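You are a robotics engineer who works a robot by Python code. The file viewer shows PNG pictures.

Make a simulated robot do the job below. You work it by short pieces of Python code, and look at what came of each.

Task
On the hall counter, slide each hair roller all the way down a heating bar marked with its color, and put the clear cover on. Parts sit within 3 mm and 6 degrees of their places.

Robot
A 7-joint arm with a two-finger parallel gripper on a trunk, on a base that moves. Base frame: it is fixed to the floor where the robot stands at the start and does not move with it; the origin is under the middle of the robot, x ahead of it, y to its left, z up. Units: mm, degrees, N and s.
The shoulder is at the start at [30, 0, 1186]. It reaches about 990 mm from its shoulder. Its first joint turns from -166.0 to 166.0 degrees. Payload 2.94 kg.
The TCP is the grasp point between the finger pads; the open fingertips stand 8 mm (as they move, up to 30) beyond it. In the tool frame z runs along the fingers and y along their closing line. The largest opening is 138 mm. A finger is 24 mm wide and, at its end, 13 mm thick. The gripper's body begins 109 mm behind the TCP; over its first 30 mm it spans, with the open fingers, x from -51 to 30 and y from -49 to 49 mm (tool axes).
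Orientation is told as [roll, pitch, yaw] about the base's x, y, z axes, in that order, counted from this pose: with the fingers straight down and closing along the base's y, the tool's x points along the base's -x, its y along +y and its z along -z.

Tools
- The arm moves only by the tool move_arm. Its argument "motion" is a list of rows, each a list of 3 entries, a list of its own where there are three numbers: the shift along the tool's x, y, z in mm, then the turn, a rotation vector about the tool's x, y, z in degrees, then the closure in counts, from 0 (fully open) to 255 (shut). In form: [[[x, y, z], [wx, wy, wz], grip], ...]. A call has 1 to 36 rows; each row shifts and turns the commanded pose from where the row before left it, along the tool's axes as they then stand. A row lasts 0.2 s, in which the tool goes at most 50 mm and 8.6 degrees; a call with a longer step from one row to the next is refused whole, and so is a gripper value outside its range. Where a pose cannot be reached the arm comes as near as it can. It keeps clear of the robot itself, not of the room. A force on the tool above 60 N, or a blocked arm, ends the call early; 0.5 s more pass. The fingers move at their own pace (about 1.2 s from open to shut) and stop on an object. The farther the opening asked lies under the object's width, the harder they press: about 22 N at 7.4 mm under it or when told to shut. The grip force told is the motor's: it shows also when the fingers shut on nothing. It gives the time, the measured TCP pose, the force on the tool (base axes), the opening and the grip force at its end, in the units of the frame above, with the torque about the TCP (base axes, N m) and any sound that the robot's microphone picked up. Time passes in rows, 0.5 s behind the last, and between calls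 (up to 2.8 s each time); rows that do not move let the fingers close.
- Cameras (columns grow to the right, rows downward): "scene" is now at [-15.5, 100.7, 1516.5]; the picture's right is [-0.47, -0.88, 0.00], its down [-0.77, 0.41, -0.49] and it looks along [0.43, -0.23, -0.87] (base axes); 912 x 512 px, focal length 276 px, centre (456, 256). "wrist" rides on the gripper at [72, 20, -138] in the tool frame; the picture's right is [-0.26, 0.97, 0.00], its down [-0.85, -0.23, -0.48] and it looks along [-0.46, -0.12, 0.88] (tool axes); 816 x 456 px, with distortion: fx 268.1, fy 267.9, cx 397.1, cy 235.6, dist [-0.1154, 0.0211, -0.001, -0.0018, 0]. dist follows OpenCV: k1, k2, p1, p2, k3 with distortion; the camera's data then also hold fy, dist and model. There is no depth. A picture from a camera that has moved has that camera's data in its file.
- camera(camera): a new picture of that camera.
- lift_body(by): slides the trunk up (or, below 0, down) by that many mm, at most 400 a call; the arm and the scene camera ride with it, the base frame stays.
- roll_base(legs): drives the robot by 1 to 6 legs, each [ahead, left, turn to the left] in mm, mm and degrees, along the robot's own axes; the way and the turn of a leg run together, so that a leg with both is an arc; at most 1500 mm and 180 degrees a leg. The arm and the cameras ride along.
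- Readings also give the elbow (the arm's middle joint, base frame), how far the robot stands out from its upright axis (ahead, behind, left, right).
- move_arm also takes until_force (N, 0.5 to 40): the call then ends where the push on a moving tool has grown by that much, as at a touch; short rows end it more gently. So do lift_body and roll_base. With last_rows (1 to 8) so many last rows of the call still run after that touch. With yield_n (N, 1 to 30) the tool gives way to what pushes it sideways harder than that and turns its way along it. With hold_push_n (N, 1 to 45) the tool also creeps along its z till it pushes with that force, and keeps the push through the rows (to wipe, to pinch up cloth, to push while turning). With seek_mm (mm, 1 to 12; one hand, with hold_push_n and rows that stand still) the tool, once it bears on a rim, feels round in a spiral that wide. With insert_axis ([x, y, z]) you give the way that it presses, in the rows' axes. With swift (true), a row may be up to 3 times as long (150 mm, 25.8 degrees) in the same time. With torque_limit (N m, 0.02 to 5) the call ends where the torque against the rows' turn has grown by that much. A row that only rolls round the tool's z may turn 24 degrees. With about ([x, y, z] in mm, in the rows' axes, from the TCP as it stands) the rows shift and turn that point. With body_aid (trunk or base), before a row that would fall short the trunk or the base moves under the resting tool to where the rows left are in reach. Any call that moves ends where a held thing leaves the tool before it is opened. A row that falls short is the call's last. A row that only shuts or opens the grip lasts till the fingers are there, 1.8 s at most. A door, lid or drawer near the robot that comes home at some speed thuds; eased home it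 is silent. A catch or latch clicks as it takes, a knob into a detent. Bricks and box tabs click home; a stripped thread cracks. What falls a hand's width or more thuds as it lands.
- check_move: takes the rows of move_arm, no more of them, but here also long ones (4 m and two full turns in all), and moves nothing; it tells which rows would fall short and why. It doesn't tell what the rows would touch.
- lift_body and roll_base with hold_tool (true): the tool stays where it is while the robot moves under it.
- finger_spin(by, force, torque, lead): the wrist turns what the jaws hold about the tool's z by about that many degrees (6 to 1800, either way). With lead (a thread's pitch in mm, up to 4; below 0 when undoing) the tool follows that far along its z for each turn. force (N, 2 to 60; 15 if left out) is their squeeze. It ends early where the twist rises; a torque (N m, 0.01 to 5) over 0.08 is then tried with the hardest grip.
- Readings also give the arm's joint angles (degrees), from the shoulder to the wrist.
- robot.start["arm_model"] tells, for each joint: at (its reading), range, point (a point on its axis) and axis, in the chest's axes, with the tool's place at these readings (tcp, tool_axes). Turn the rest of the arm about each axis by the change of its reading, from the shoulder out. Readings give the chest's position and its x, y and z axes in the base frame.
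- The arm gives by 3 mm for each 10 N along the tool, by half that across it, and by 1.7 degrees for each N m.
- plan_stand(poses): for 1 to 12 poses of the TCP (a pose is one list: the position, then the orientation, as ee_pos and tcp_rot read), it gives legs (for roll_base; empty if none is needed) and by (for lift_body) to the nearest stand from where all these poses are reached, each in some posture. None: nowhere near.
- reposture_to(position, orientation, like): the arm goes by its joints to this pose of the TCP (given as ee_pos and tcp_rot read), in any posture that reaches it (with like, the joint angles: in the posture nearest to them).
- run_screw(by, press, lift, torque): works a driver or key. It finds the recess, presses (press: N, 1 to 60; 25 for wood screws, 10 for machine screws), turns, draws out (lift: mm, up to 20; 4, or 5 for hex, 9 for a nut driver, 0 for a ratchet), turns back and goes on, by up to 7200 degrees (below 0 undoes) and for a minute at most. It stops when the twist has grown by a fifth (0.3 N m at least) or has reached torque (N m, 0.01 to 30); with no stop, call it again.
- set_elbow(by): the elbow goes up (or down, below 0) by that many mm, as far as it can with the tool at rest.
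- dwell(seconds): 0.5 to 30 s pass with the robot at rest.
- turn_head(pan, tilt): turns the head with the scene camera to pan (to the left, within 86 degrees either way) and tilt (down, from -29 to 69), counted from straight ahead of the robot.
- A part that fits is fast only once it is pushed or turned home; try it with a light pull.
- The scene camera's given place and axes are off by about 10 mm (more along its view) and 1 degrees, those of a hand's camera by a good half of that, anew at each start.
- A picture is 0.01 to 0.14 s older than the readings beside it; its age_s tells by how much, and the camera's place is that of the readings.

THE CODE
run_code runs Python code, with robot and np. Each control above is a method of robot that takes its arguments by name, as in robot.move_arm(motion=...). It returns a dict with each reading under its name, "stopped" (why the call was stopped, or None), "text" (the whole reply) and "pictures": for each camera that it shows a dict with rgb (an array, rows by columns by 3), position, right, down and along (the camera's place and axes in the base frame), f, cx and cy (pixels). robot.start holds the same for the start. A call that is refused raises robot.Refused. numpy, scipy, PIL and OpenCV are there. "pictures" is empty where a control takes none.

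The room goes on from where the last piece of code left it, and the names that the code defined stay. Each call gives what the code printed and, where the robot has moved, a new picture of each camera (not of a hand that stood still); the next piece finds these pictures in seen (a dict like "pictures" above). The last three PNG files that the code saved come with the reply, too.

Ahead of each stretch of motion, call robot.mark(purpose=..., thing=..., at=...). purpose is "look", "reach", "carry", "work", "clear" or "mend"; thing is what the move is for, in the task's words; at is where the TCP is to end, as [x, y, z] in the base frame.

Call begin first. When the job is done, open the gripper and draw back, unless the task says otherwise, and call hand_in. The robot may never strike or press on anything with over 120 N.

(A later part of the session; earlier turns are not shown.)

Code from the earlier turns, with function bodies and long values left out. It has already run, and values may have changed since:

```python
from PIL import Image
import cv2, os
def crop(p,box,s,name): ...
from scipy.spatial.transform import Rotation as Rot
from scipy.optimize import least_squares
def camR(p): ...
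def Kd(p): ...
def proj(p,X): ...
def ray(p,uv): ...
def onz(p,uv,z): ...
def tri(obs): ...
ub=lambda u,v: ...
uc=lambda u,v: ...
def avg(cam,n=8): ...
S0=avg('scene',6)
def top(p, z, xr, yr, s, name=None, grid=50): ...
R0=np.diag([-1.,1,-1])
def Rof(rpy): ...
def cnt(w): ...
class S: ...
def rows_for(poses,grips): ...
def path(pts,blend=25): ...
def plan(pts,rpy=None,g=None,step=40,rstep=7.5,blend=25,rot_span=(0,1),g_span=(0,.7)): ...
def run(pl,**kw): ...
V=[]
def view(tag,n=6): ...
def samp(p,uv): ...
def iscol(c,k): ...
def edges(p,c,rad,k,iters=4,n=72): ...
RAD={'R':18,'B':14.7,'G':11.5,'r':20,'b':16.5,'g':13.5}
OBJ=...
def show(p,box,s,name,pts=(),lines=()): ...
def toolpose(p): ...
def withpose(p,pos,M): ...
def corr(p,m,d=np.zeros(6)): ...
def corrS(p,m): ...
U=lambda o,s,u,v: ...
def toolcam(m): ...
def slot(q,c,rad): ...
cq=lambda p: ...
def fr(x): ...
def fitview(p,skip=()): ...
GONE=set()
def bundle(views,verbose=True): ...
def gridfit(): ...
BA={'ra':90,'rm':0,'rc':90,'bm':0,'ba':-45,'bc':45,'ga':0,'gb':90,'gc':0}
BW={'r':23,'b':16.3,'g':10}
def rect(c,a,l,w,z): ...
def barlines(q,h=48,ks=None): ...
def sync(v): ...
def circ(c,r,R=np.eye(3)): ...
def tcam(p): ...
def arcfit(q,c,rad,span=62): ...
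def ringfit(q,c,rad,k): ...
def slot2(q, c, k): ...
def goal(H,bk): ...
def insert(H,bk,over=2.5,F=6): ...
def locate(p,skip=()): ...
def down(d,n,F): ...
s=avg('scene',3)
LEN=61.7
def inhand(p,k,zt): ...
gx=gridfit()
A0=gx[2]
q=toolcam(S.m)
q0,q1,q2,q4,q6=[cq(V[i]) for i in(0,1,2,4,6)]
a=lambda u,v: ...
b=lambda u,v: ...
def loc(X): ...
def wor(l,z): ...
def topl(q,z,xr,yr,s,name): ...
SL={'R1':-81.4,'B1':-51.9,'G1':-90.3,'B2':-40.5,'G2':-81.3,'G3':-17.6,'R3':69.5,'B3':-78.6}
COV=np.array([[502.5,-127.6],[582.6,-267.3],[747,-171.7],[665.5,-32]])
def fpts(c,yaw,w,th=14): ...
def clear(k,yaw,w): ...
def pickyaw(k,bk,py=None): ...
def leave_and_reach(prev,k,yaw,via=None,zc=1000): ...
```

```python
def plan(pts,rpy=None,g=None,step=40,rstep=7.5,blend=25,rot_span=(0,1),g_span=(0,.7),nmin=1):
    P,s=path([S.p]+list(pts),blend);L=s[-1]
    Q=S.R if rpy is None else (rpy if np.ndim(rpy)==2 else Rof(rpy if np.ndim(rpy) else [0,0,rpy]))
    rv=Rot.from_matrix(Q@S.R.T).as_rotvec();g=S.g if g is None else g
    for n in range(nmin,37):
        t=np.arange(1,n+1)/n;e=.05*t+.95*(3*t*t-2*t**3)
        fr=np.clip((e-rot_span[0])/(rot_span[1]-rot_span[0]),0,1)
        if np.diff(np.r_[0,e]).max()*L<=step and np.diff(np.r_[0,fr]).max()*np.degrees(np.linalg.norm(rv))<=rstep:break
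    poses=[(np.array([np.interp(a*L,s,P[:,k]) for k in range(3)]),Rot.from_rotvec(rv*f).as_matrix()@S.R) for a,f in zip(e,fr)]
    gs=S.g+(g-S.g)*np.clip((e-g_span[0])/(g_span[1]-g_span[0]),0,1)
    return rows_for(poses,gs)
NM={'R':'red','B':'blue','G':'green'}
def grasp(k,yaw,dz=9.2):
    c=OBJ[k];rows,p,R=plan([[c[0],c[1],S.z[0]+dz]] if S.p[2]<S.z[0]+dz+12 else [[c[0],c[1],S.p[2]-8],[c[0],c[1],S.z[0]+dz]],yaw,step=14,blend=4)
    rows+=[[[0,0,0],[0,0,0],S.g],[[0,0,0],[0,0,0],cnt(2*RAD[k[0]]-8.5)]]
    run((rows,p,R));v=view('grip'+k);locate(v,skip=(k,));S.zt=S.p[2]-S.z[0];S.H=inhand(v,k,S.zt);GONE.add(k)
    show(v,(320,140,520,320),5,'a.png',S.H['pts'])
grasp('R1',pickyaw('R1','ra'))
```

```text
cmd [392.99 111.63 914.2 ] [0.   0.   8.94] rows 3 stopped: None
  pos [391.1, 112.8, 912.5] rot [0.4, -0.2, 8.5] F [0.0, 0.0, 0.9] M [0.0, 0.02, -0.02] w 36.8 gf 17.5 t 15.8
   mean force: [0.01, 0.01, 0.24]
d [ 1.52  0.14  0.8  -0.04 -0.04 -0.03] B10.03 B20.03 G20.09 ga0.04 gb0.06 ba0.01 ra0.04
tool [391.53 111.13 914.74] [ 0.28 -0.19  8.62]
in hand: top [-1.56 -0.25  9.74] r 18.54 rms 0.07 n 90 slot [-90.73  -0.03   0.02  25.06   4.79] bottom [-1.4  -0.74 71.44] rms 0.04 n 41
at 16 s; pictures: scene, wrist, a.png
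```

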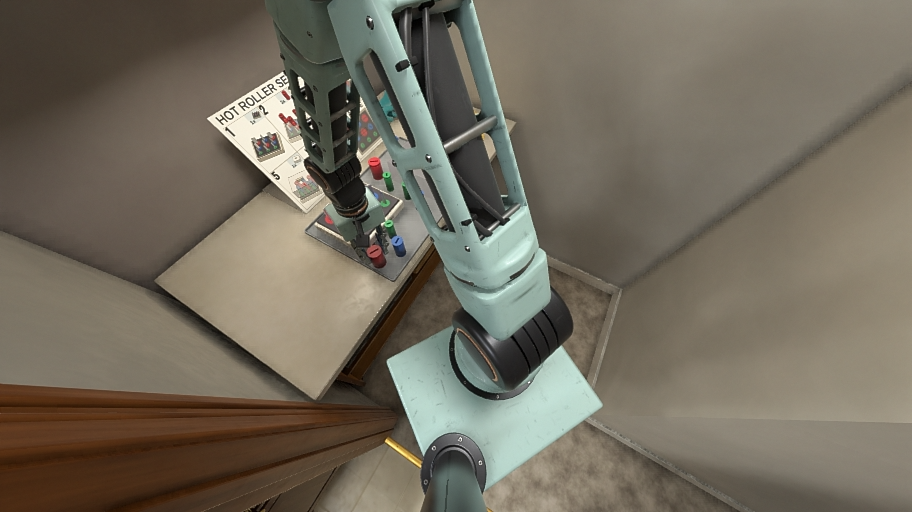

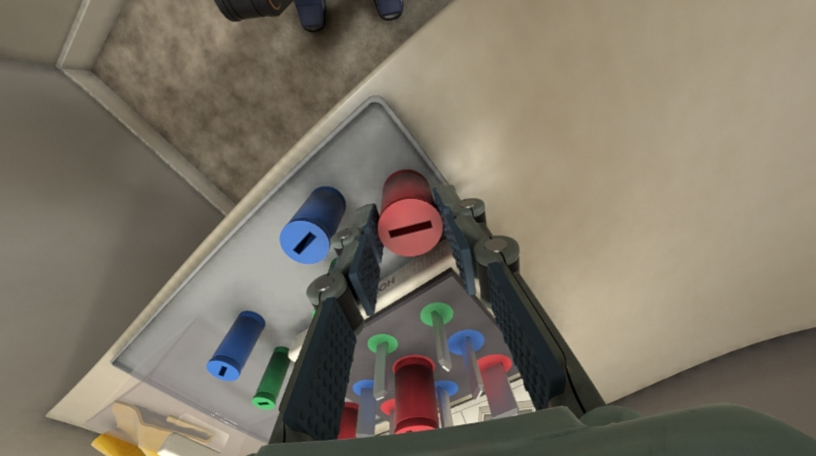

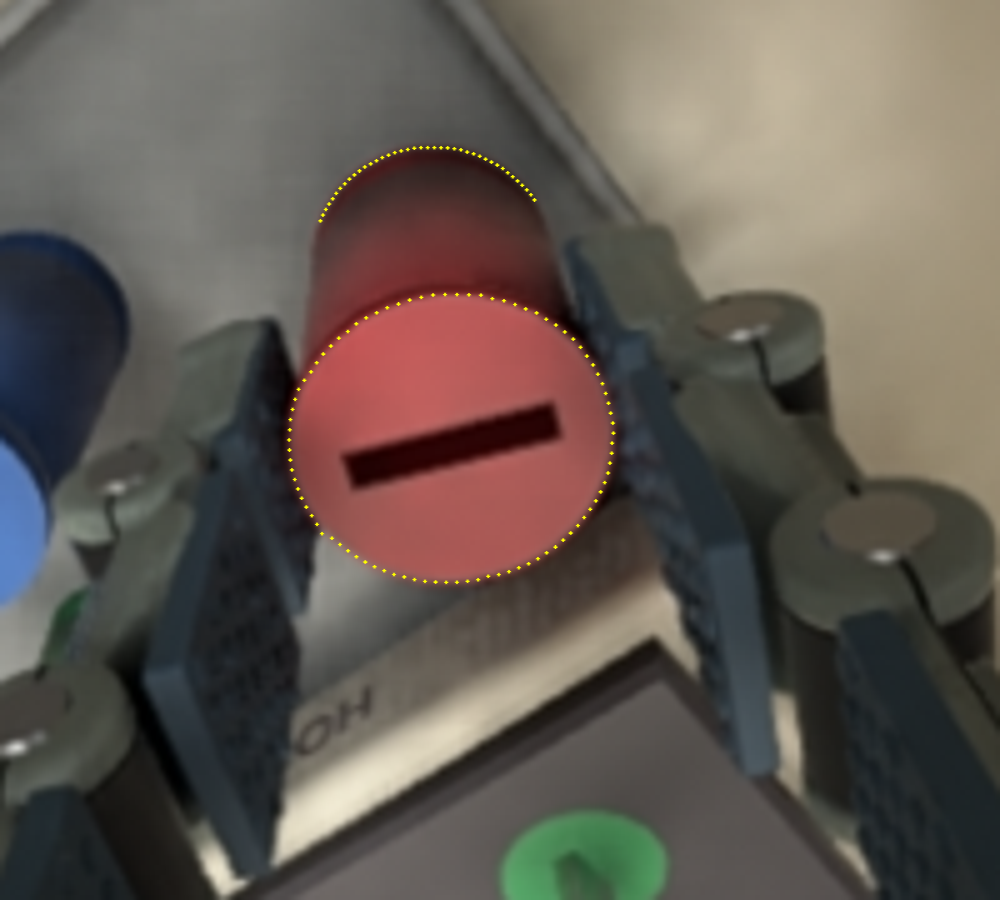

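```python
def goal(H,bk,near=None):
    yaw0=Rot.from_matrix(S.R@R0).as_euler('xyz',degrees=True)[2];n0=yaw0 if near is None else near
    yaw=A0+BA[bk]+H['ang'];yaw=n0+(yaw-n0+90)%180-90
    Q=Rof([0,0,yaw]);ax=H['bot']-H['top'];ax/=np.linalg.norm(ax)
    Q=Rot.from_rotvec(np.cross(Q@ax,[0,0,-1])).as_matrix()@Q
    seat=OBJ[bk]-Q@H['bot'];now=S.p+S.R@H['bot']
    if near is None:print('bottom off bar',now-OBJ[bk]-[0,0,49.3],'yaw off %.2f'%(yaw0-yaw),'seat',seat)
    return seat,Q
def carry(k,bk,zc=1035,near=None):
    seat,Q=goal(S.H,bk,A0 if near is None else near)
    robot.mark(purpose='carry',thing=NM[k[0]]+' hair roller',at=[float(a) for a in seat])
    pts=[[S.p[0],S.p[1],zc],[seat[0],seat[1],zc],seat+[0,0,49.3+9]];L=path([S.p]+pts,25)[1][-1]
    run(plan(pts,Q,step=42,blend=25,rot_span=(25/L,1-15/L)))
    v=view('over'+bk);locate(v,skip=(bk,));S.H=inhand(v,k,S.zt);goal(S.H,bk)
    show(v,(280,80,560,320),4,'a.png',S.H['pts'],lines=barlines(cq(v),49.3,[j for j in BA if j not in GONE]))
carry('R1','ra')
```

```text
cmd [ 565.07  175.7  1012.99] [ 0.45 -0.15 31.33] rows 11 stopped: None
  pos [562.3, 176.2, 1009.9] rot [0.2, 0.2, 31.5] F [-0.5, 0.2, -0.7] M [0.02, 0.0, 0.01] w 36.8 gf 20.8 t 18.5
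d [ 0.73 -0.69  0.78 -0.05  0.08 -0.11] B20.05 G20.07 G30.08 R30.21 B30.07 ga0.01 gb0.04 gc0.06 ba0.02 rc0.14
tool [ 563.6   174.49 1010.77] [ 0.13  0.06 31.59]
in hand: top [-1.3  -0.33  9.74] r 18.55 rms 0.10 n 78 slot [-90.62  -0.16  -0.03  25.48   5.04] bottom [-1.19 -0.79 71.44] rms 0.05 n 41
bottom off bar [-1.63 -1.84  6.77] yaw off 0.15 seat [565.26 175.91 954.69]
at 18 s; pictures: scene, wrist, a.png
```

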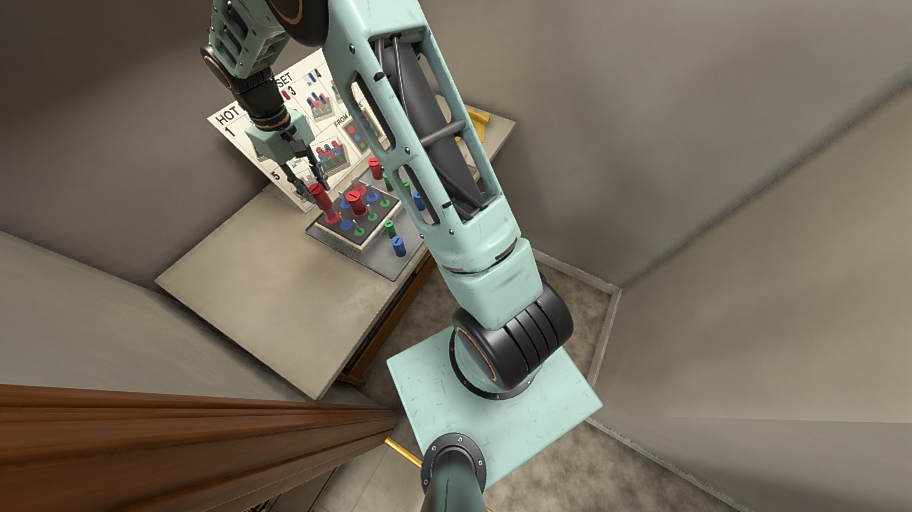

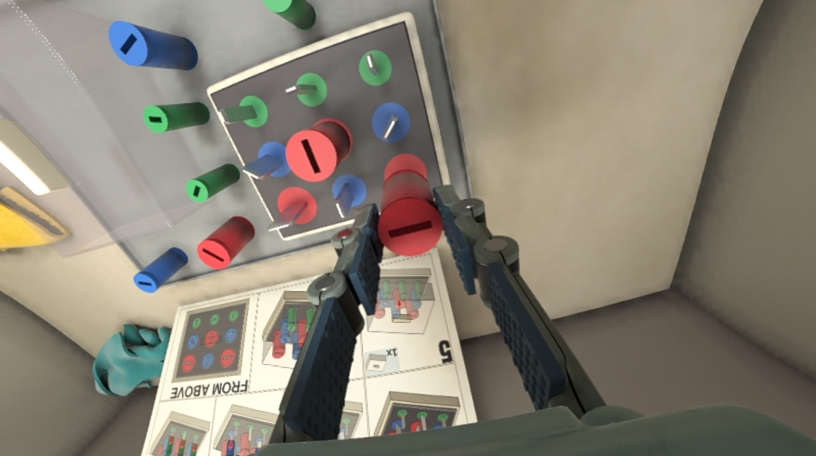

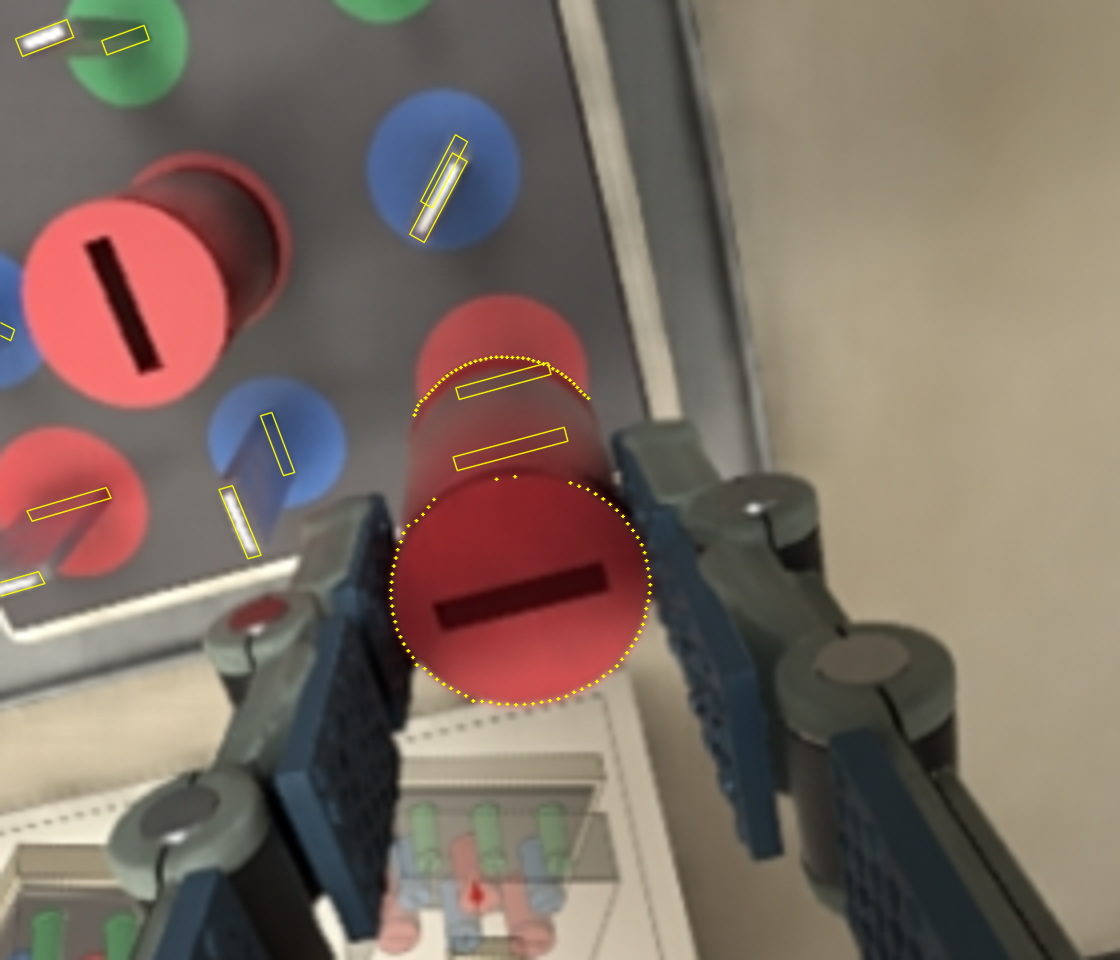

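```python
def insert(k,bk,over=7,F=8):
    seat,Q=goal(S.H,bk);z=S.p[2];zs=[];zt_=seat[2]+49.3
    robot.mark(purpose='work',thing=NM[k[0]]+' hair roller down its heating bar',at=[float(a) for a in seat])
    while z>seat[2]-over+.01:
        z=max(z-(2 if (zt_-4<z<zt_+9 or z<seat[2]+3) else 5),seat[2]-over);zs.append(z)
    r=run(rows_for([(np.r_[seat[:2],z],Q) for z in zs],[S.g]*len(zs)),until_force=F)
    v=view('seat'+bk);locate(v,skip=(bk,));H1=inhand(v,k,S.zt);d=S.p+S.R@H1['bot']-OBJ[bk];print('bottom rel. seat',d)
    if d[2]<2:GONE.add(bk)
    show(v,(320,120,520,300),5,'a.png',H1['pts'])
insert('R1','ra')
```

```text
bottom off bar [-1.63 -1.84  6.77] yaw off 0.15 seat [565.26 175.91 954.69]
cmd [565.26 175.91 947.69] [ 0.43 -0.1  31.44] rows 19 stopped: stopped in row 18: the force on the tool changed by as much as was asked; the commanded pose now lies on the row's line, as far along as the tool got
  pos [564.2, 178.1, 954.3] rot [0.3, -0.2, 31.4] F [2.5, -1.9, -0.5] M [-0.04, -0.04, 0.01] w 36.8 gf 21.2 t 22.6
d [ 0.35 -1.17  0.58 -0.06  0.12 -0.12] B20.05 G20.06 G30.10 R30.16 B30.10 ga0.03 gb0.02 gc0.02 ba0.02 bm0.50 rc0.09
tool [565.03 176.39 954.8 ] [ 0.28 -0.26 31.4 ]
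in hand: top [-1.49 -0.34  9.74] r 18.45 rms 0.11 n 88 slot [-90.45  -0.04  -0.06  25.35   5.03] bottom [-1.3  -0.77 71.44] rms 0.03 n 38
bottom rel. seat [0.12 0.5  0.12]
at 23 s; pictures: scene, wrist, a.png
```

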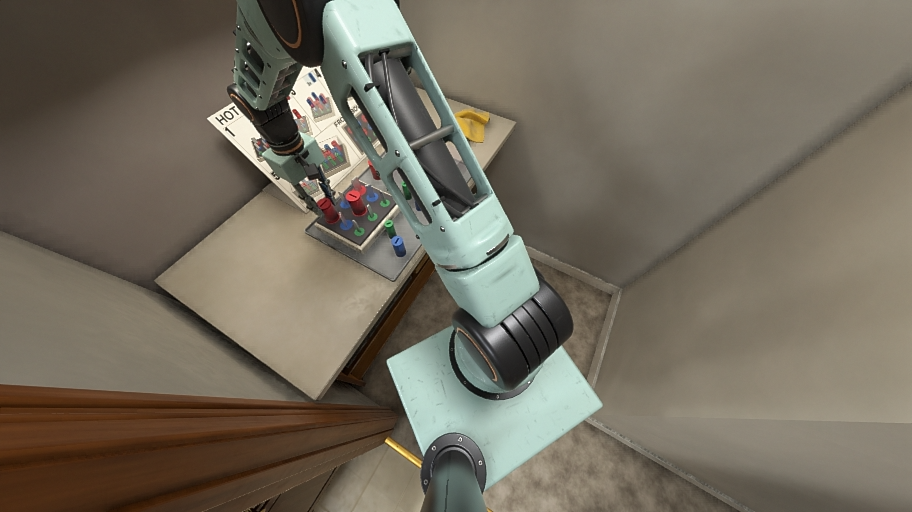

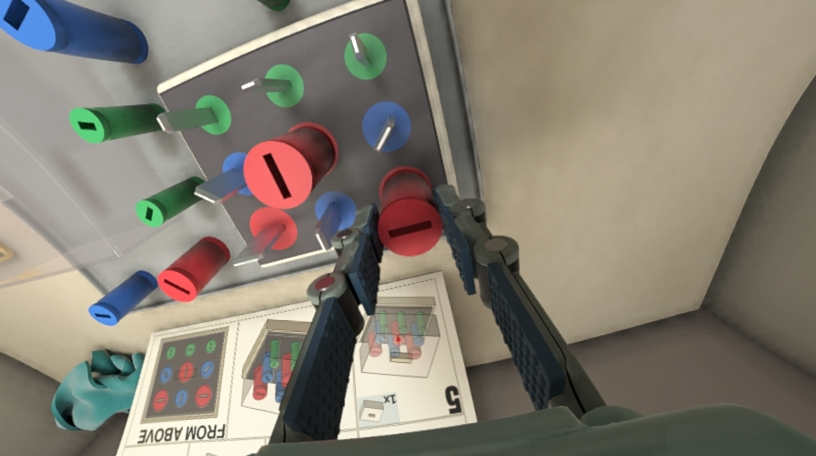

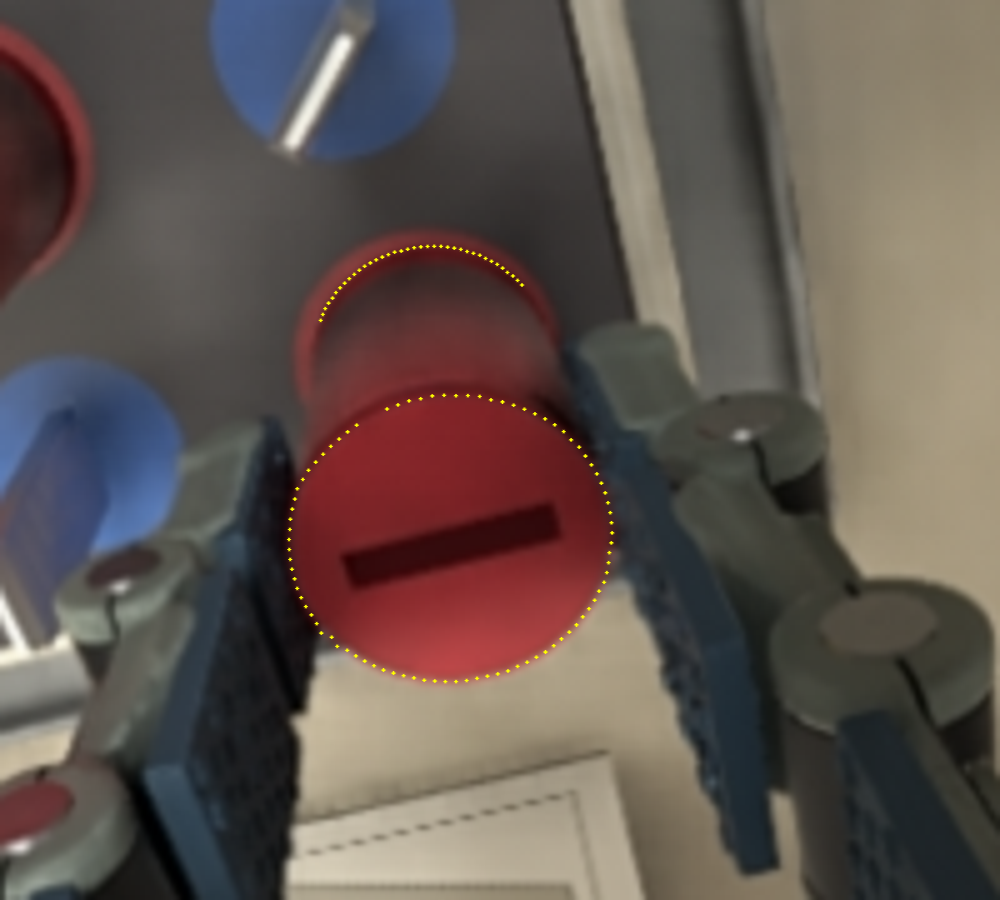

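```python
def cl_pick(k,yaw,present):
    w=2*RAD[k[0]]+10;P=fpts(OBJ[k],yaw,w);o=[np.linalg.norm(P-OBJ[j][:2],axis=1).min()-RAD[j[0]] for j in present if j!=k]
    P=fpts(OBJ[k],yaw,w,18);o.append(min(-cv2.pointPolygonTest(COV.astype(np.float32),(float(a),float(b)),True) for a,b in P))
    P=fpts(OBJ[k],yaw,w,22);o+=[np.linalg.norm(P-OBJ[j][:2],axis=1).min()-RAD[j[0].upper()] for j in BA];return min(o)
def cl_place(bk,yaw,filled):
    P=fpts(OBJ[bk],yaw,2*RAD[bk[0].upper()]+7)
    return min(np.linalg.norm(P-OBJ[j][:2],axis=1).min()-(RAD[j[0].upper()] if j in filled else BW[j[0]]/2) for j in BA if j!=bk)
offs=np.arange(-90,90,10);print('      ',*['%4d'%o for o in offs])
for col,pres,filled in (('R',['B1','B2','B3','G1','G2','G3'],['ra','rm']),('B',['B1','B2','B3','G1','G2','G3'],['ra','rm','rc','ba','bm','bc']),('G',['G1','G2','G3'],list(BA))):
    for bk in BA:
        if bk[0]==col.lower() and bk not in GONE:
            print(bk,'   ',*['%4d'%round(cl_place(bk,A0+o,filled)) for o in offs])
            for k in SL:
                if k[0]==col and k not in GONE:print('   ',k,*['%4d'%round(cl_pick(k,pickyaw(k,bk)+o,pres)) for o in offs],' yaw0 %.0f'%pickyaw(k,bk))
```

```text
-90  -80  -70  -60  -50  -40  -30  -20  -10    0   10   20   30   40   50   60   70   80
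rc        6    5    4    7   12   18   14   12   13   14   13   12   14   18   12    7    4    5
    R3   24   22   19   13    5    4    5    5    3    6    9   14   20   26   33   37   34   29  yaw0 -20
bm       -1   -2   -3   -1    3    8    6    5    6    7    6    5    6    8    3   -1   -3   -2
    B1   25   20   16   14   15   16   16   14   15   19   24   30   34   38   42   39   35   30  yaw0 -52
    B2    6    6    8   10    9   11   11   10    9   11   16   12    9    7    6    6    7    6  yaw0 -41
    B3   37   43   48   41   36   31   26   23   21   21   21   22   21   21   22   24   27   32  yaw0 101
ba       -1   -2   -3   -2    2    8    6    5    6    7    6    5    6    8    3   -1   -3   -2
    B1   16   16   15   15   17   21   27   32   36   40   40   37   33   28   22   18   15   14  yaw0 -7
    B2   10   11   11    9   10   13   14   10    8    6    6    6    7    6    6    7   10    9  yaw0 4
    B3   33   28   25   22   21   21   22   21   21   21   23   26   29   34   40   46   44   38  yaw0 -34
bc       -1   -2   -3   -2    3    8    6    5    6    7    6    5    6    8    3   -2   -3   -2
    B1   40   40   37   33   28   22   18   15   14   16   16   15   15   17   21   27   32   36  yaw0 83
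    B2    6    6    6    7    6    6    7   10    9   10   11   11    9   10   13   14   10    8  yaw0 94
    B3   21   23   26   29   34   40   46   44   38   33   28   25   22   21   21   22   21   21  yaw0 56
ga        2    1    0    0    4    8   13   15   17   17   17   15   13    8    4    0    0    1
    G1   32   33   37   42   41   37   32   25   20   16   14   16   16   15   15   18   23   30  yaw0 90
    G2   -4   -4   -2   -3   -4   -4   -2    1    4    9   14   19   16   10    6    2   -1   -3  yaw0 99
    G3    0    3    7   13   18   20   15   10    5    2   -1   -2   -3   -2   -1   -3   -3   -2  yaw0 -18
gb       -2   -2   -4   -3    0    5    9   13   16   17   16   13    9    5    0   -3   -4   -2
    G1   16   14   16   16   15   15   18   23   30   32   33   37   42   41   37   32   25   20  yaw0 -0
    G2    9   14   19   16   10    6    2   -1   -3   -4   -4   -2   -3   -4   -4   -2    1    4  yaw0 9
    G3    2   -1   -2   -3   -2   -1   -3   -3   -2    0    3    7   13   18   20   15   10    5  yaw0 72
gc        2    1    0    0    4    8   13   15   17   17   17   15   13    8    4    0    0    1
    G1   32   33   37   42   41   37   32   25   20   16   14   16   16   15   15   18   23   30  yaw0 90
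    G2   -4   -4   -2   -3   -4   -4   -2    1    4    9   14   19   16   10    6    2   -1   -3  yaw0 99
    G3    0    3    7   13   18   20   15   10    5    2   -1   -2   -3   -2   -1   -3   -3   -2  yaw0 -18
at 23 s; pictures: none, as the robot has not moved
```

```python
def leave_and_reach(prev,k,yaw,via=None,zc=1003):
    robot.mark(purpose='clear',thing=NM[prev[0]]+' hair roller',at=[float(a) for a in S.p])
    run(([[[0,0,0],[0,0,0],cnt(2*RAD[prev[0]]+6.5)]],S.p,S.R))
    c=OBJ[k];zg=S.z[0]+9.2;robot.mark(purpose='reach',thing=NM[k[0]]+' hair roller',at=[float(c[0]),float(c[1]),float(zg)])
    pts=[[S.p[0],S.p[1],zc+5]]+(via or [])+[[c[0],c[1],zc],[c[0],c[1],zg+32]]
    L=path([S.p]+pts,25)[1][-1]
    run(plan(pts,yaw,cnt(2*RAD[k[0]]+11.5),step=42,blend=25,rot_span=(35/L,1-15/L),g_span=(35/L,1-50/L)))
    v=view('at'+k);locate(v,skip=(k,));q=cq(v);e=ringfit(q,c,RAD[k[0]],k[0].lower());s=slot2(q,e['c'],k)
    print(k,'at',e['c'],'r %.2f'%e['r'],'was',c,'slot',s,'was',SL[k]);ok=np.linalg.norm(e['c']-c)<1.5 and abs((s[0]-SL[k]+90)%180-90)<3 and np.linalg.norm(S.p[:2]-c[:2])<7
    OBJ[k]=e['c'];SL[k]=s[0];return ok
if leave_and_reach('R1','R3',pickyaw('R3','rc')+30): grasp('R3',pickyaw('R3','rc')+30)
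```

```text
cmd [565.03 176.39 954.8 ] [ 0.28 -0.26 31.4 ] rows 1 stopped: None
  pos [563.6, 179.7, 953.1] rot [0.7, 0.0, 31.5] F [0.4, -1.3, -0.8] M [0.01, 0.0, 0.01] w 43.1 gf 0.1 t 23.4
   mean force: [0.43, -0.71, 0.22]
cmd [700.24  -1.39 946.2 ] [-0.   0.   9.5] rows 12 stopped: None
  pos [699.4, 1.9, 945.9] rot [0.3, 0.1, 9.7] F [-0.1, -0.1, -0.8] M [-0.01, 0.02, 0.01] w 49.2 gf 0.0 t 26.2
d [-1.22 -0.87  0.2  -0.05  0.04 -0.09] G30.03 bc0.10 rc0.06
tool [698.44   0.89 945.63] [ 0.24 -0.01  9.66]
R3 at [700.38  -1.3  905.  ] r 18.46 was [700.24  -1.39 905.  ] slot [70.   -0.06 -0.09 24.78  4.81] was 69.5
cmd [700.38  -1.3  914.2 ] [ 0.  0. 10.] rows 6 stopped: None
  pos [699.3, -1.6, 912.0] rot [0.1, 0.2, 9.7] F [-0.4, -0.9, 0.3] M [0.0, -0.01, -0.02] w 36.7 gf 21.6 t 29.1
   mean force: [-0.07, 0.26, -0.03]
d [ 0.28 -0.19  1.    0.01 -0.04 -0.2 ] G30.02 B30.01 rc0.06
tool [699.46  -1.92 912.46] [0.08 0.09 9.67]
in hand: top [-1.69 -0.39  7.47] r 18.47 rms 0.09 n 90 slot [-60.24   0.02  -0.01  24.84   4.91] bottom [-1.87 -0.41 69.17] rms 0.06 n 41
at 29 s; pictures: scene, wrist, a.png
```

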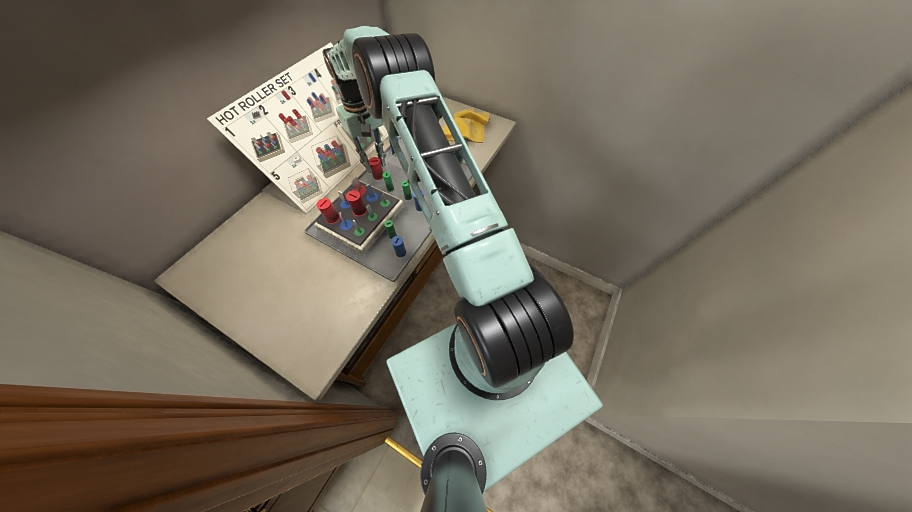

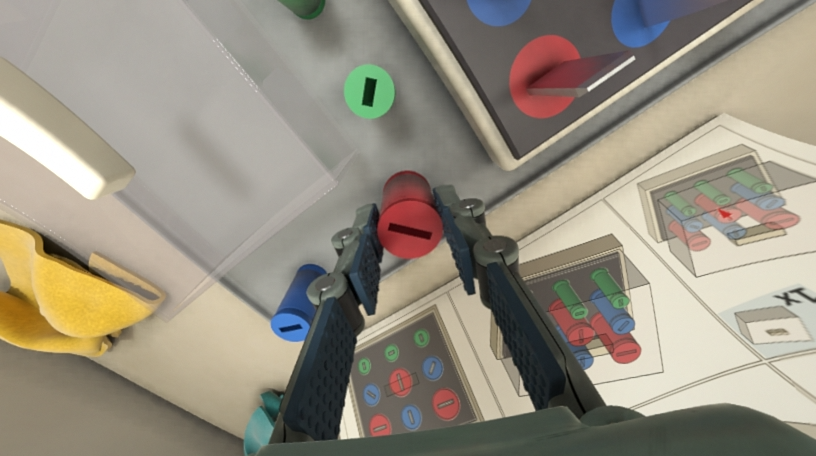

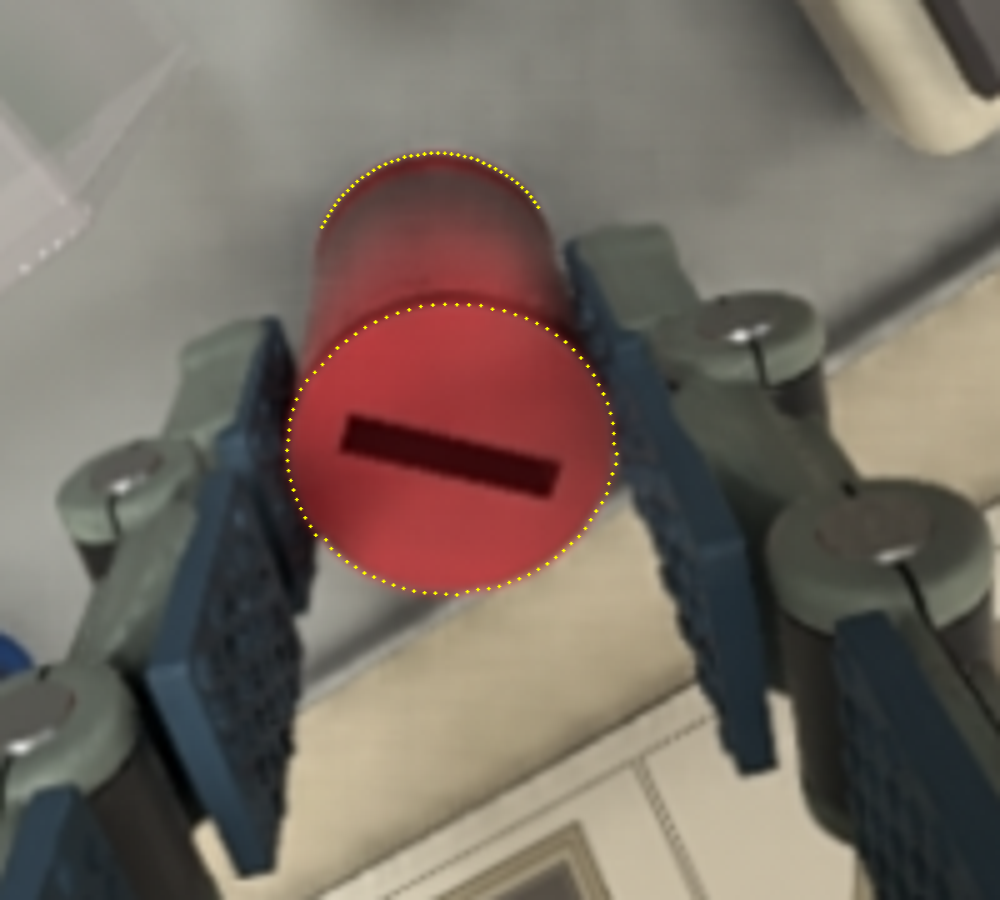

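```python
carry('R3','rc',zc=1025)
```

```text
cmd [ 626.96   76.7  1010.72] [ 0.02  0.17 61.82] rows 13 stopped: None
  pos [628.6, 78.7, 1010.8] rot [0.1, 0.4, 61.9] F [0.5, 0.8, -0.4] M [-0.03, -0.02, 0.01] w 36.7 gf 21.5 t 32.3
d [-0.35 -1.    0.55  0.05  0.3  -0.23] G20.05 G30.02 B30.08 ga0.01 gb0.01 gc0.03 ba0.05 bc0.02 bm0.29
tool [ 628.11   77.03 1010.46] [ 0.36  0.38 61.81]
in hand: top [-1.64 -0.43  7.47] r 18.43 rms 0.07 n 90 slot [-60.38  -0.03  -0.    24.96   4.87] bottom [-1.72 -0.39 69.17] rms 0.14 n 39
bottom off bar [0.58 0.17 8.73] yaw off 0.13 seat [626.93  76.76 952.42]
at 32 s; pictures: scene, wrist, a.png
```

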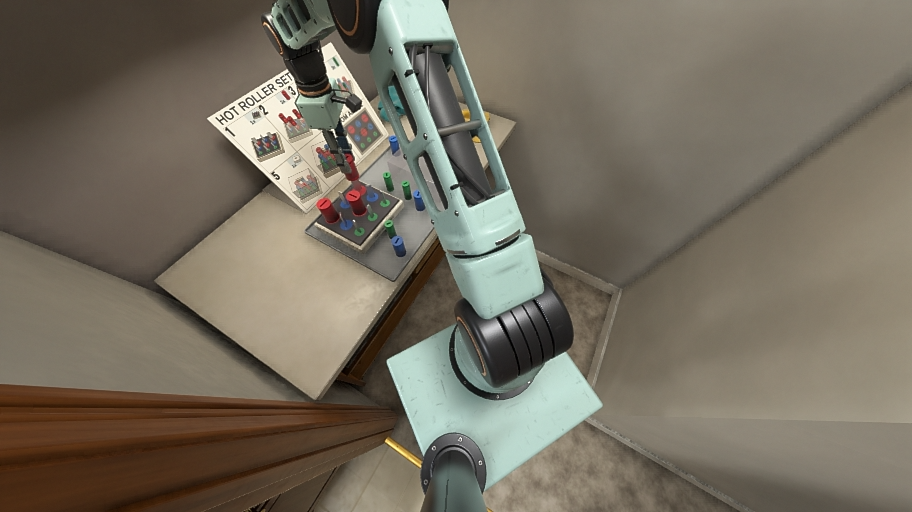

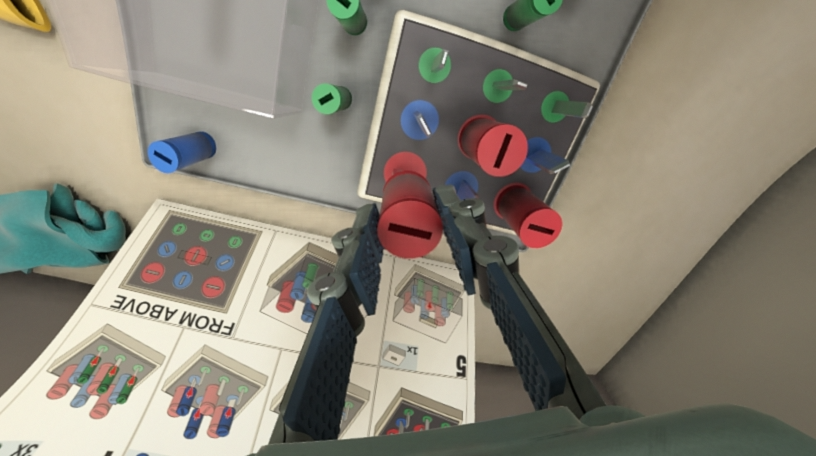

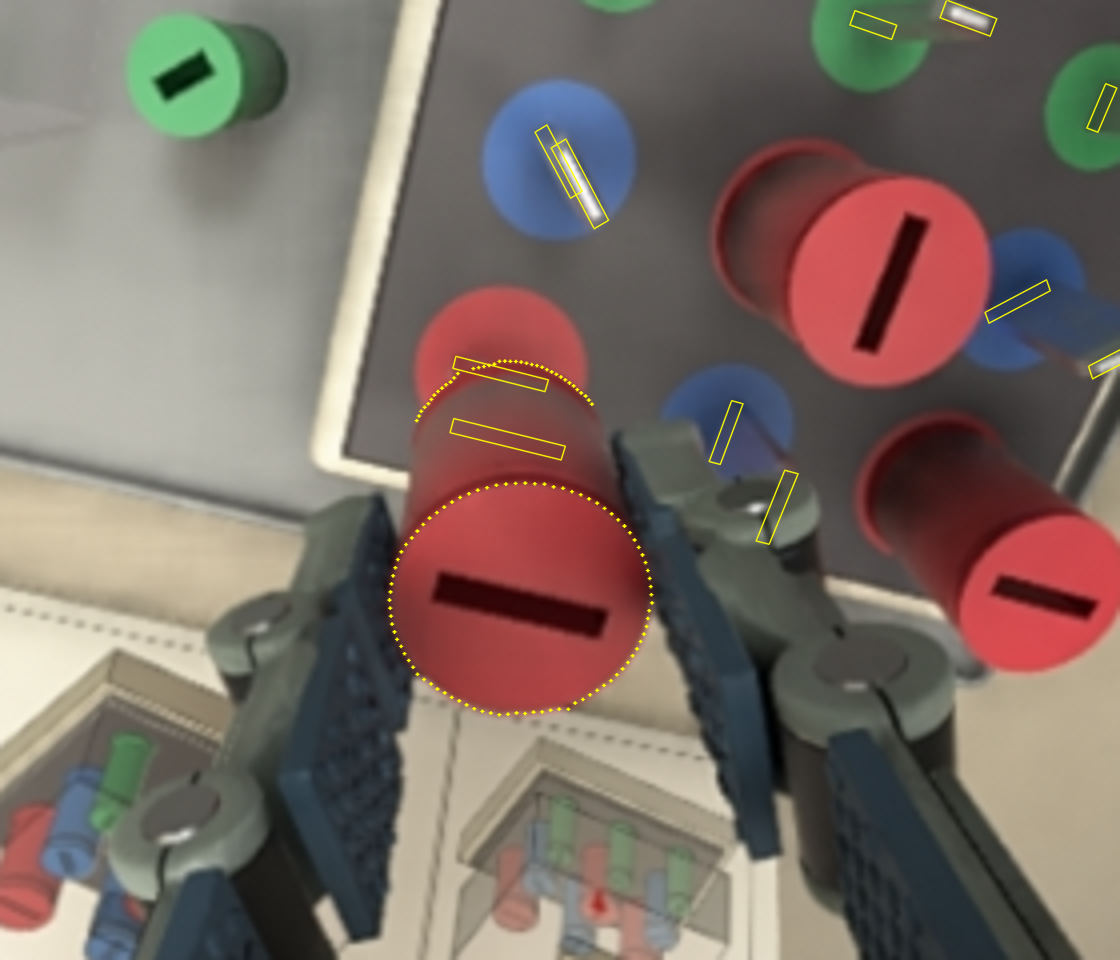

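```python
insert('R3','rc')
bundle(V);gx=gridfit();A0=gx[2];sync(V[-1])
c=OBJ['B3'];print(robot.check_move(motion=plan([[S.p[0],S.p[1],1008],[c[0],c[1],1003],[c[0],c[1],914]],56)[0])['text'])
```

```text
bottom off bar [0.58 0.17 8.73] yaw off 0.13 seat [626.93  76.76 952.42]
cmd [626.93  76.76 945.42] [-0.04  0.07 61.68] rows 20 stopped: stopped in row 19: the force on the tool changed by as much as was asked; the commanded pose now lies on the row's line, as far along as the tool got
  pos [626.1, 77.7, 952.1] rot [-0.5, -0.1, 61.8] F [0.3, -0.1, 1.0] M [0.0, 0.01, -0.01] w 36.7 gf 21.4 t 36.6
d [-0.73 -0.95  0.52 -0.09  0.02 -0.09] G30.02 B30.02 ga0.01 gb0.02 gc0.05 bc0.05
tool [626.54  76.37 952.63] [-0.49 -0.1  61.84]
in hand: top [-1.62 -0.42  7.47] r 18.42 rms 0.07 n 90 slot [-60.34  -0.07  -0.02  25.02   4.87] bottom [-1.88 -0.39 69.17] rms 0.05 n 41
bottom rel. seat [ 0.27 -0.33  0.22]
m [-3.52 -8.54 11.27  0.2  -0.34 -0.04] sd [0.4  0.39 1.48 0.04 0.04 0.07] 
ms [-0.99 -1.56 -3.89 -0.38  0.19 -0.29] z [904.14 882.4 ] [1.5  1.51] rms 0.5589689256128139
{'R': 18.53, 'B': 15.0, 'G': 11.52, 'r': 20.65, 'b': 17.1, 'g': 13.57}
[[ 0.12 -0.37  0.45  0.   -0.15 -0.01]
 [-0.28  1.14 -0.67 -0.02  0.04  0.06]
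 [ 0.02 -0.58 -0.01 -0.01  0.02 -0.01]
 [-0.09  0.23  0.24  0.01 -0.02  0.06]
 [-1.18  0.39 -0.59 -0.    0.05  0.05]
 [ 0.38  0.45 -0.76  0.01 -0.05  0.05]
 [ 0.29  0.41 -0.82  0.03 -0.09  0.07]
 [-0.5  -0.58  0.09 -0.03  0.06  0.02]
 [ 1.    0.2   0.15 -0.01 -0.07 -0.01]
 [ 0.3  -0.1   0.27 -0.03  0.03 -0.03]
 [ 0.05 -0.62  0.   -0.03  0.08 -0.04]
 [-0.66 -0.19 -0.16 -0.03  0.05 -0.  ]
 [ 0.66  0.47  0.59  0.01 -0.09 -0.09]
 [-0.06 -0.24  0.36  0.06  0.24 -0.15]
 [-0.23 -0.27  0.2  -0.06 -0.01 -0.02]]
R1[392.71 112.21] B1[394.84  48.41] G1[456.8   47.38] R2[472.01 -11.64] B2[515.66 -67.07] G2[569.89 -49.99] G3[629.   -13.74] R3[701.09  -0.12] B3[773.6  -93.48] ga[485.08 126.14] gb[516.06  77.09] gc[547.  28.] ba[524.   150.71] rm[555.01 101.66] bc[585.95  52.52] ra[566.31 177.47] bm[597.4  128.31] rc[628.26  79.17]
grid [554.99 101.63  32.23  46.04  58.06   4.01] max res 0.08084240018854416
tool [627.04  77.19 952.36] [-0.5  -0.14 61.91]
would fall short: row 8, 9 (row 8: the arm is stretched; short by 21.0 mm and 0.0 degrees; no clear posture reaches the last pose from here; it does with the base 100.0 mm ahead and 0.0 to the left; it does with the tool turned by [-17.0, -25.0, 0.0] degrees about the base axes; with body_aid the robot looks for a place from which the rows are in reach)
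at 37 s; pictures: scene, wrist, a.png
```

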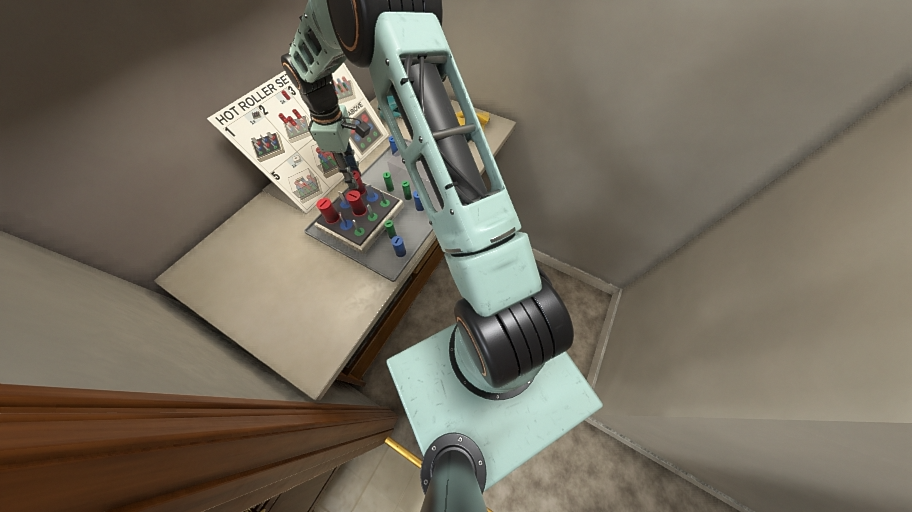

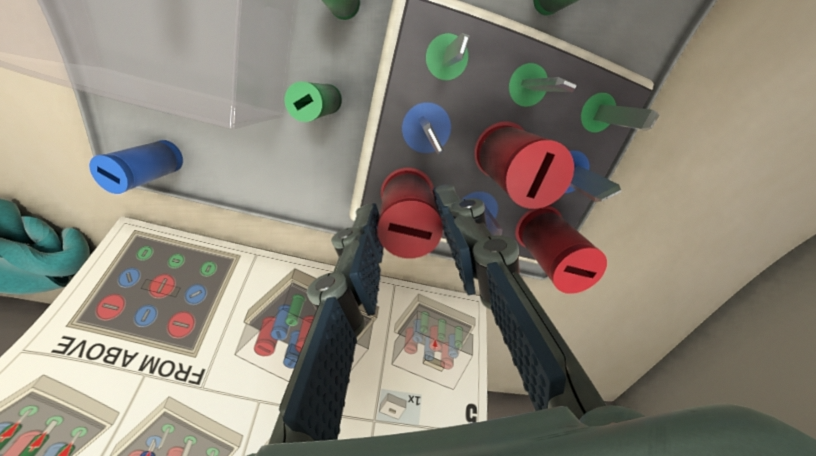

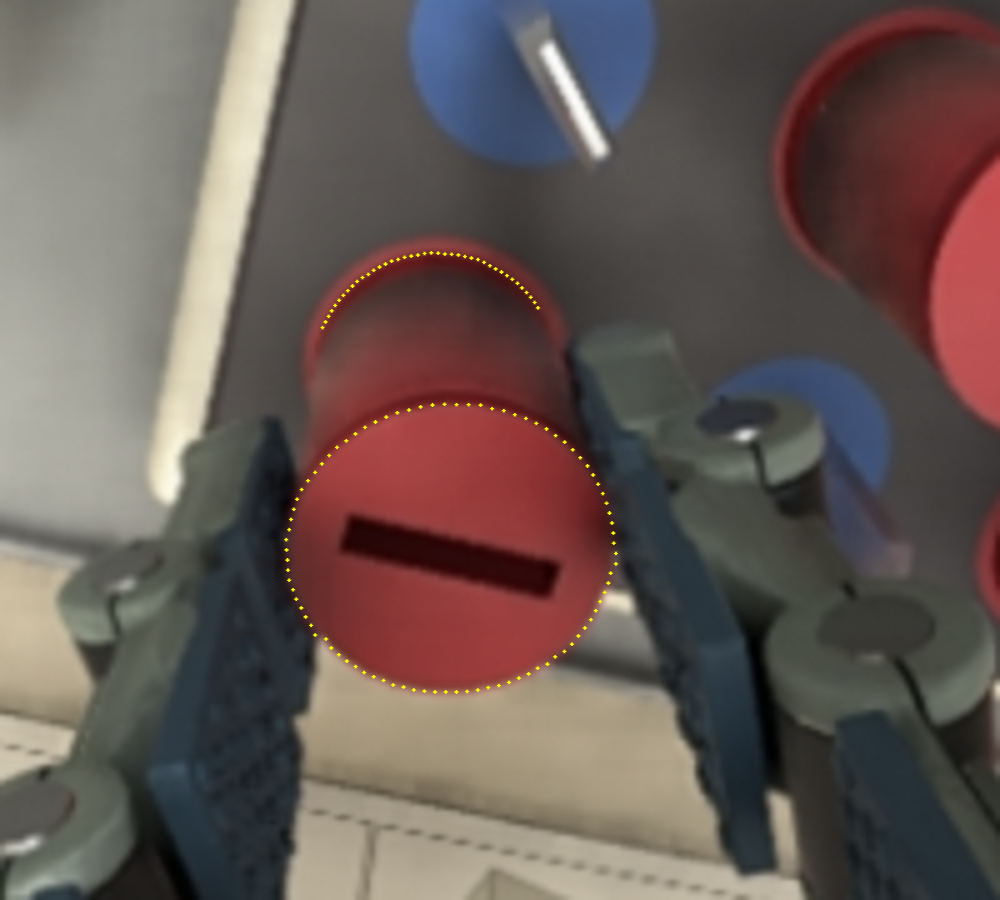

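```python
ZT=S.z[1]+62.0
def landmark(bk):
    i0=max(i for i,p in enumerate(V) if p['tag'].replace(' ','').startswith('seat'+bk));K=bk[0].upper();cs=[];obs=[]
    for p in V[i0+1:]:
        q=cq(p);e=edges(q,np.r_[OBJ[bk][:2],ZT],RAD[K],bk[0])
        if e and e['n']>=50 and e['rms']<.2 and abs(e['r']-RAD[K])<.4:cs.append(e['c']);obs.append((q,proj(q,e['c'])))
    if cs:
        c=np.median(cs,0);OBJ[K+bk]=c;print(bk,'top off bar',c[:2]-OBJ[bk][:2],'sd',np.std(cs,0)[:2],len(cs),'tri',tri(obs)[0]-OBJ[bk] if len(obs)>2 else '')
for bk in('rm','ra'):landmark(bk)
if leave_and_reach('R3','B1',pickyaw('B1','bc')): grasp('B1',pickyaw('B1','bc'))
```

```text
rm top off bar [ 0.68 -0.11] sd [0.03 0.05] 4 tri [ 0.69 -0.09 61.96]
ra top off bar [-0.06  0.3 ] sd [0.   0.01] 2 tri 
cmd [627.04  77.19 952.36] [-0.5  -0.14 61.91] rows 1 stopped: None
  pos [626.0, 76.3, 951.1] rot [-0.4, -0.1, 61.8] F [0.1, -0.1, 0.4] M [-0.02, 0.03, 0.0] w 43.7 gf 0.0 t 37.2
   mean force: [-0.12, 0.23, 0.11]
cmd [394.84  48.41 945.34] [-0.   0.  83.1] rows 12 stopped: None
  pos [394.3, 49.2, 945.9] rot [0.1, -0.2, 82.6] F [0.3, -0.3, 0.2] M [-0.03, 0.0, -0.01] w 40.8 gf 0.0 t 40.1
d [-0.32 -1.57 -0.79 -0.03  0.11 -0.01] G10.18 B20.06 G20.05 G30.04 gb0.14 gc0.10 bc0.10 Rrm0.18
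tool [394.8   48.64 946.93] [ 0.26 -0.17 82.73]
B1 at [394.65  48.59 904.14] r 15.02 was [394.84  48.41 904.14] slot [-51.52   0.01   0.04  17.95   4.83] was -51.9
cmd [394.65  48.59 913.34] [ 0.   -0.   83.48] rows 6 stopped: None
  pos [394.4, 47.9, 912.6] rot [-0.1, 0.1, 83.6] F [0.3, 0.4, 0.8] M [0.03, 0.03, 0.01] w 30.0 gf 21.3 t 42.3
   mean force: [-0.17, -0.01, -0.2]
d [-0.96 -2.04 -0.22 -0.11  0.05  0.02] G10.15 B20.07 G20.01 G30.31 gb0.11 gc0.10 bc0.06 Rrm0.20
tool [395.46  47.84 912.68] [-0.06 -0.06 83.76]
in hand: top [-0.5  -0.35  8.54] r 15.03 rms 0.08 n 83 slot [-44.83  -0.02  -0.12  18.15   4.87] bottom [-0.3   0.76 70.24] rms 0.04 n 41
at 42 s; pictures: scene, wrist, a.png
```

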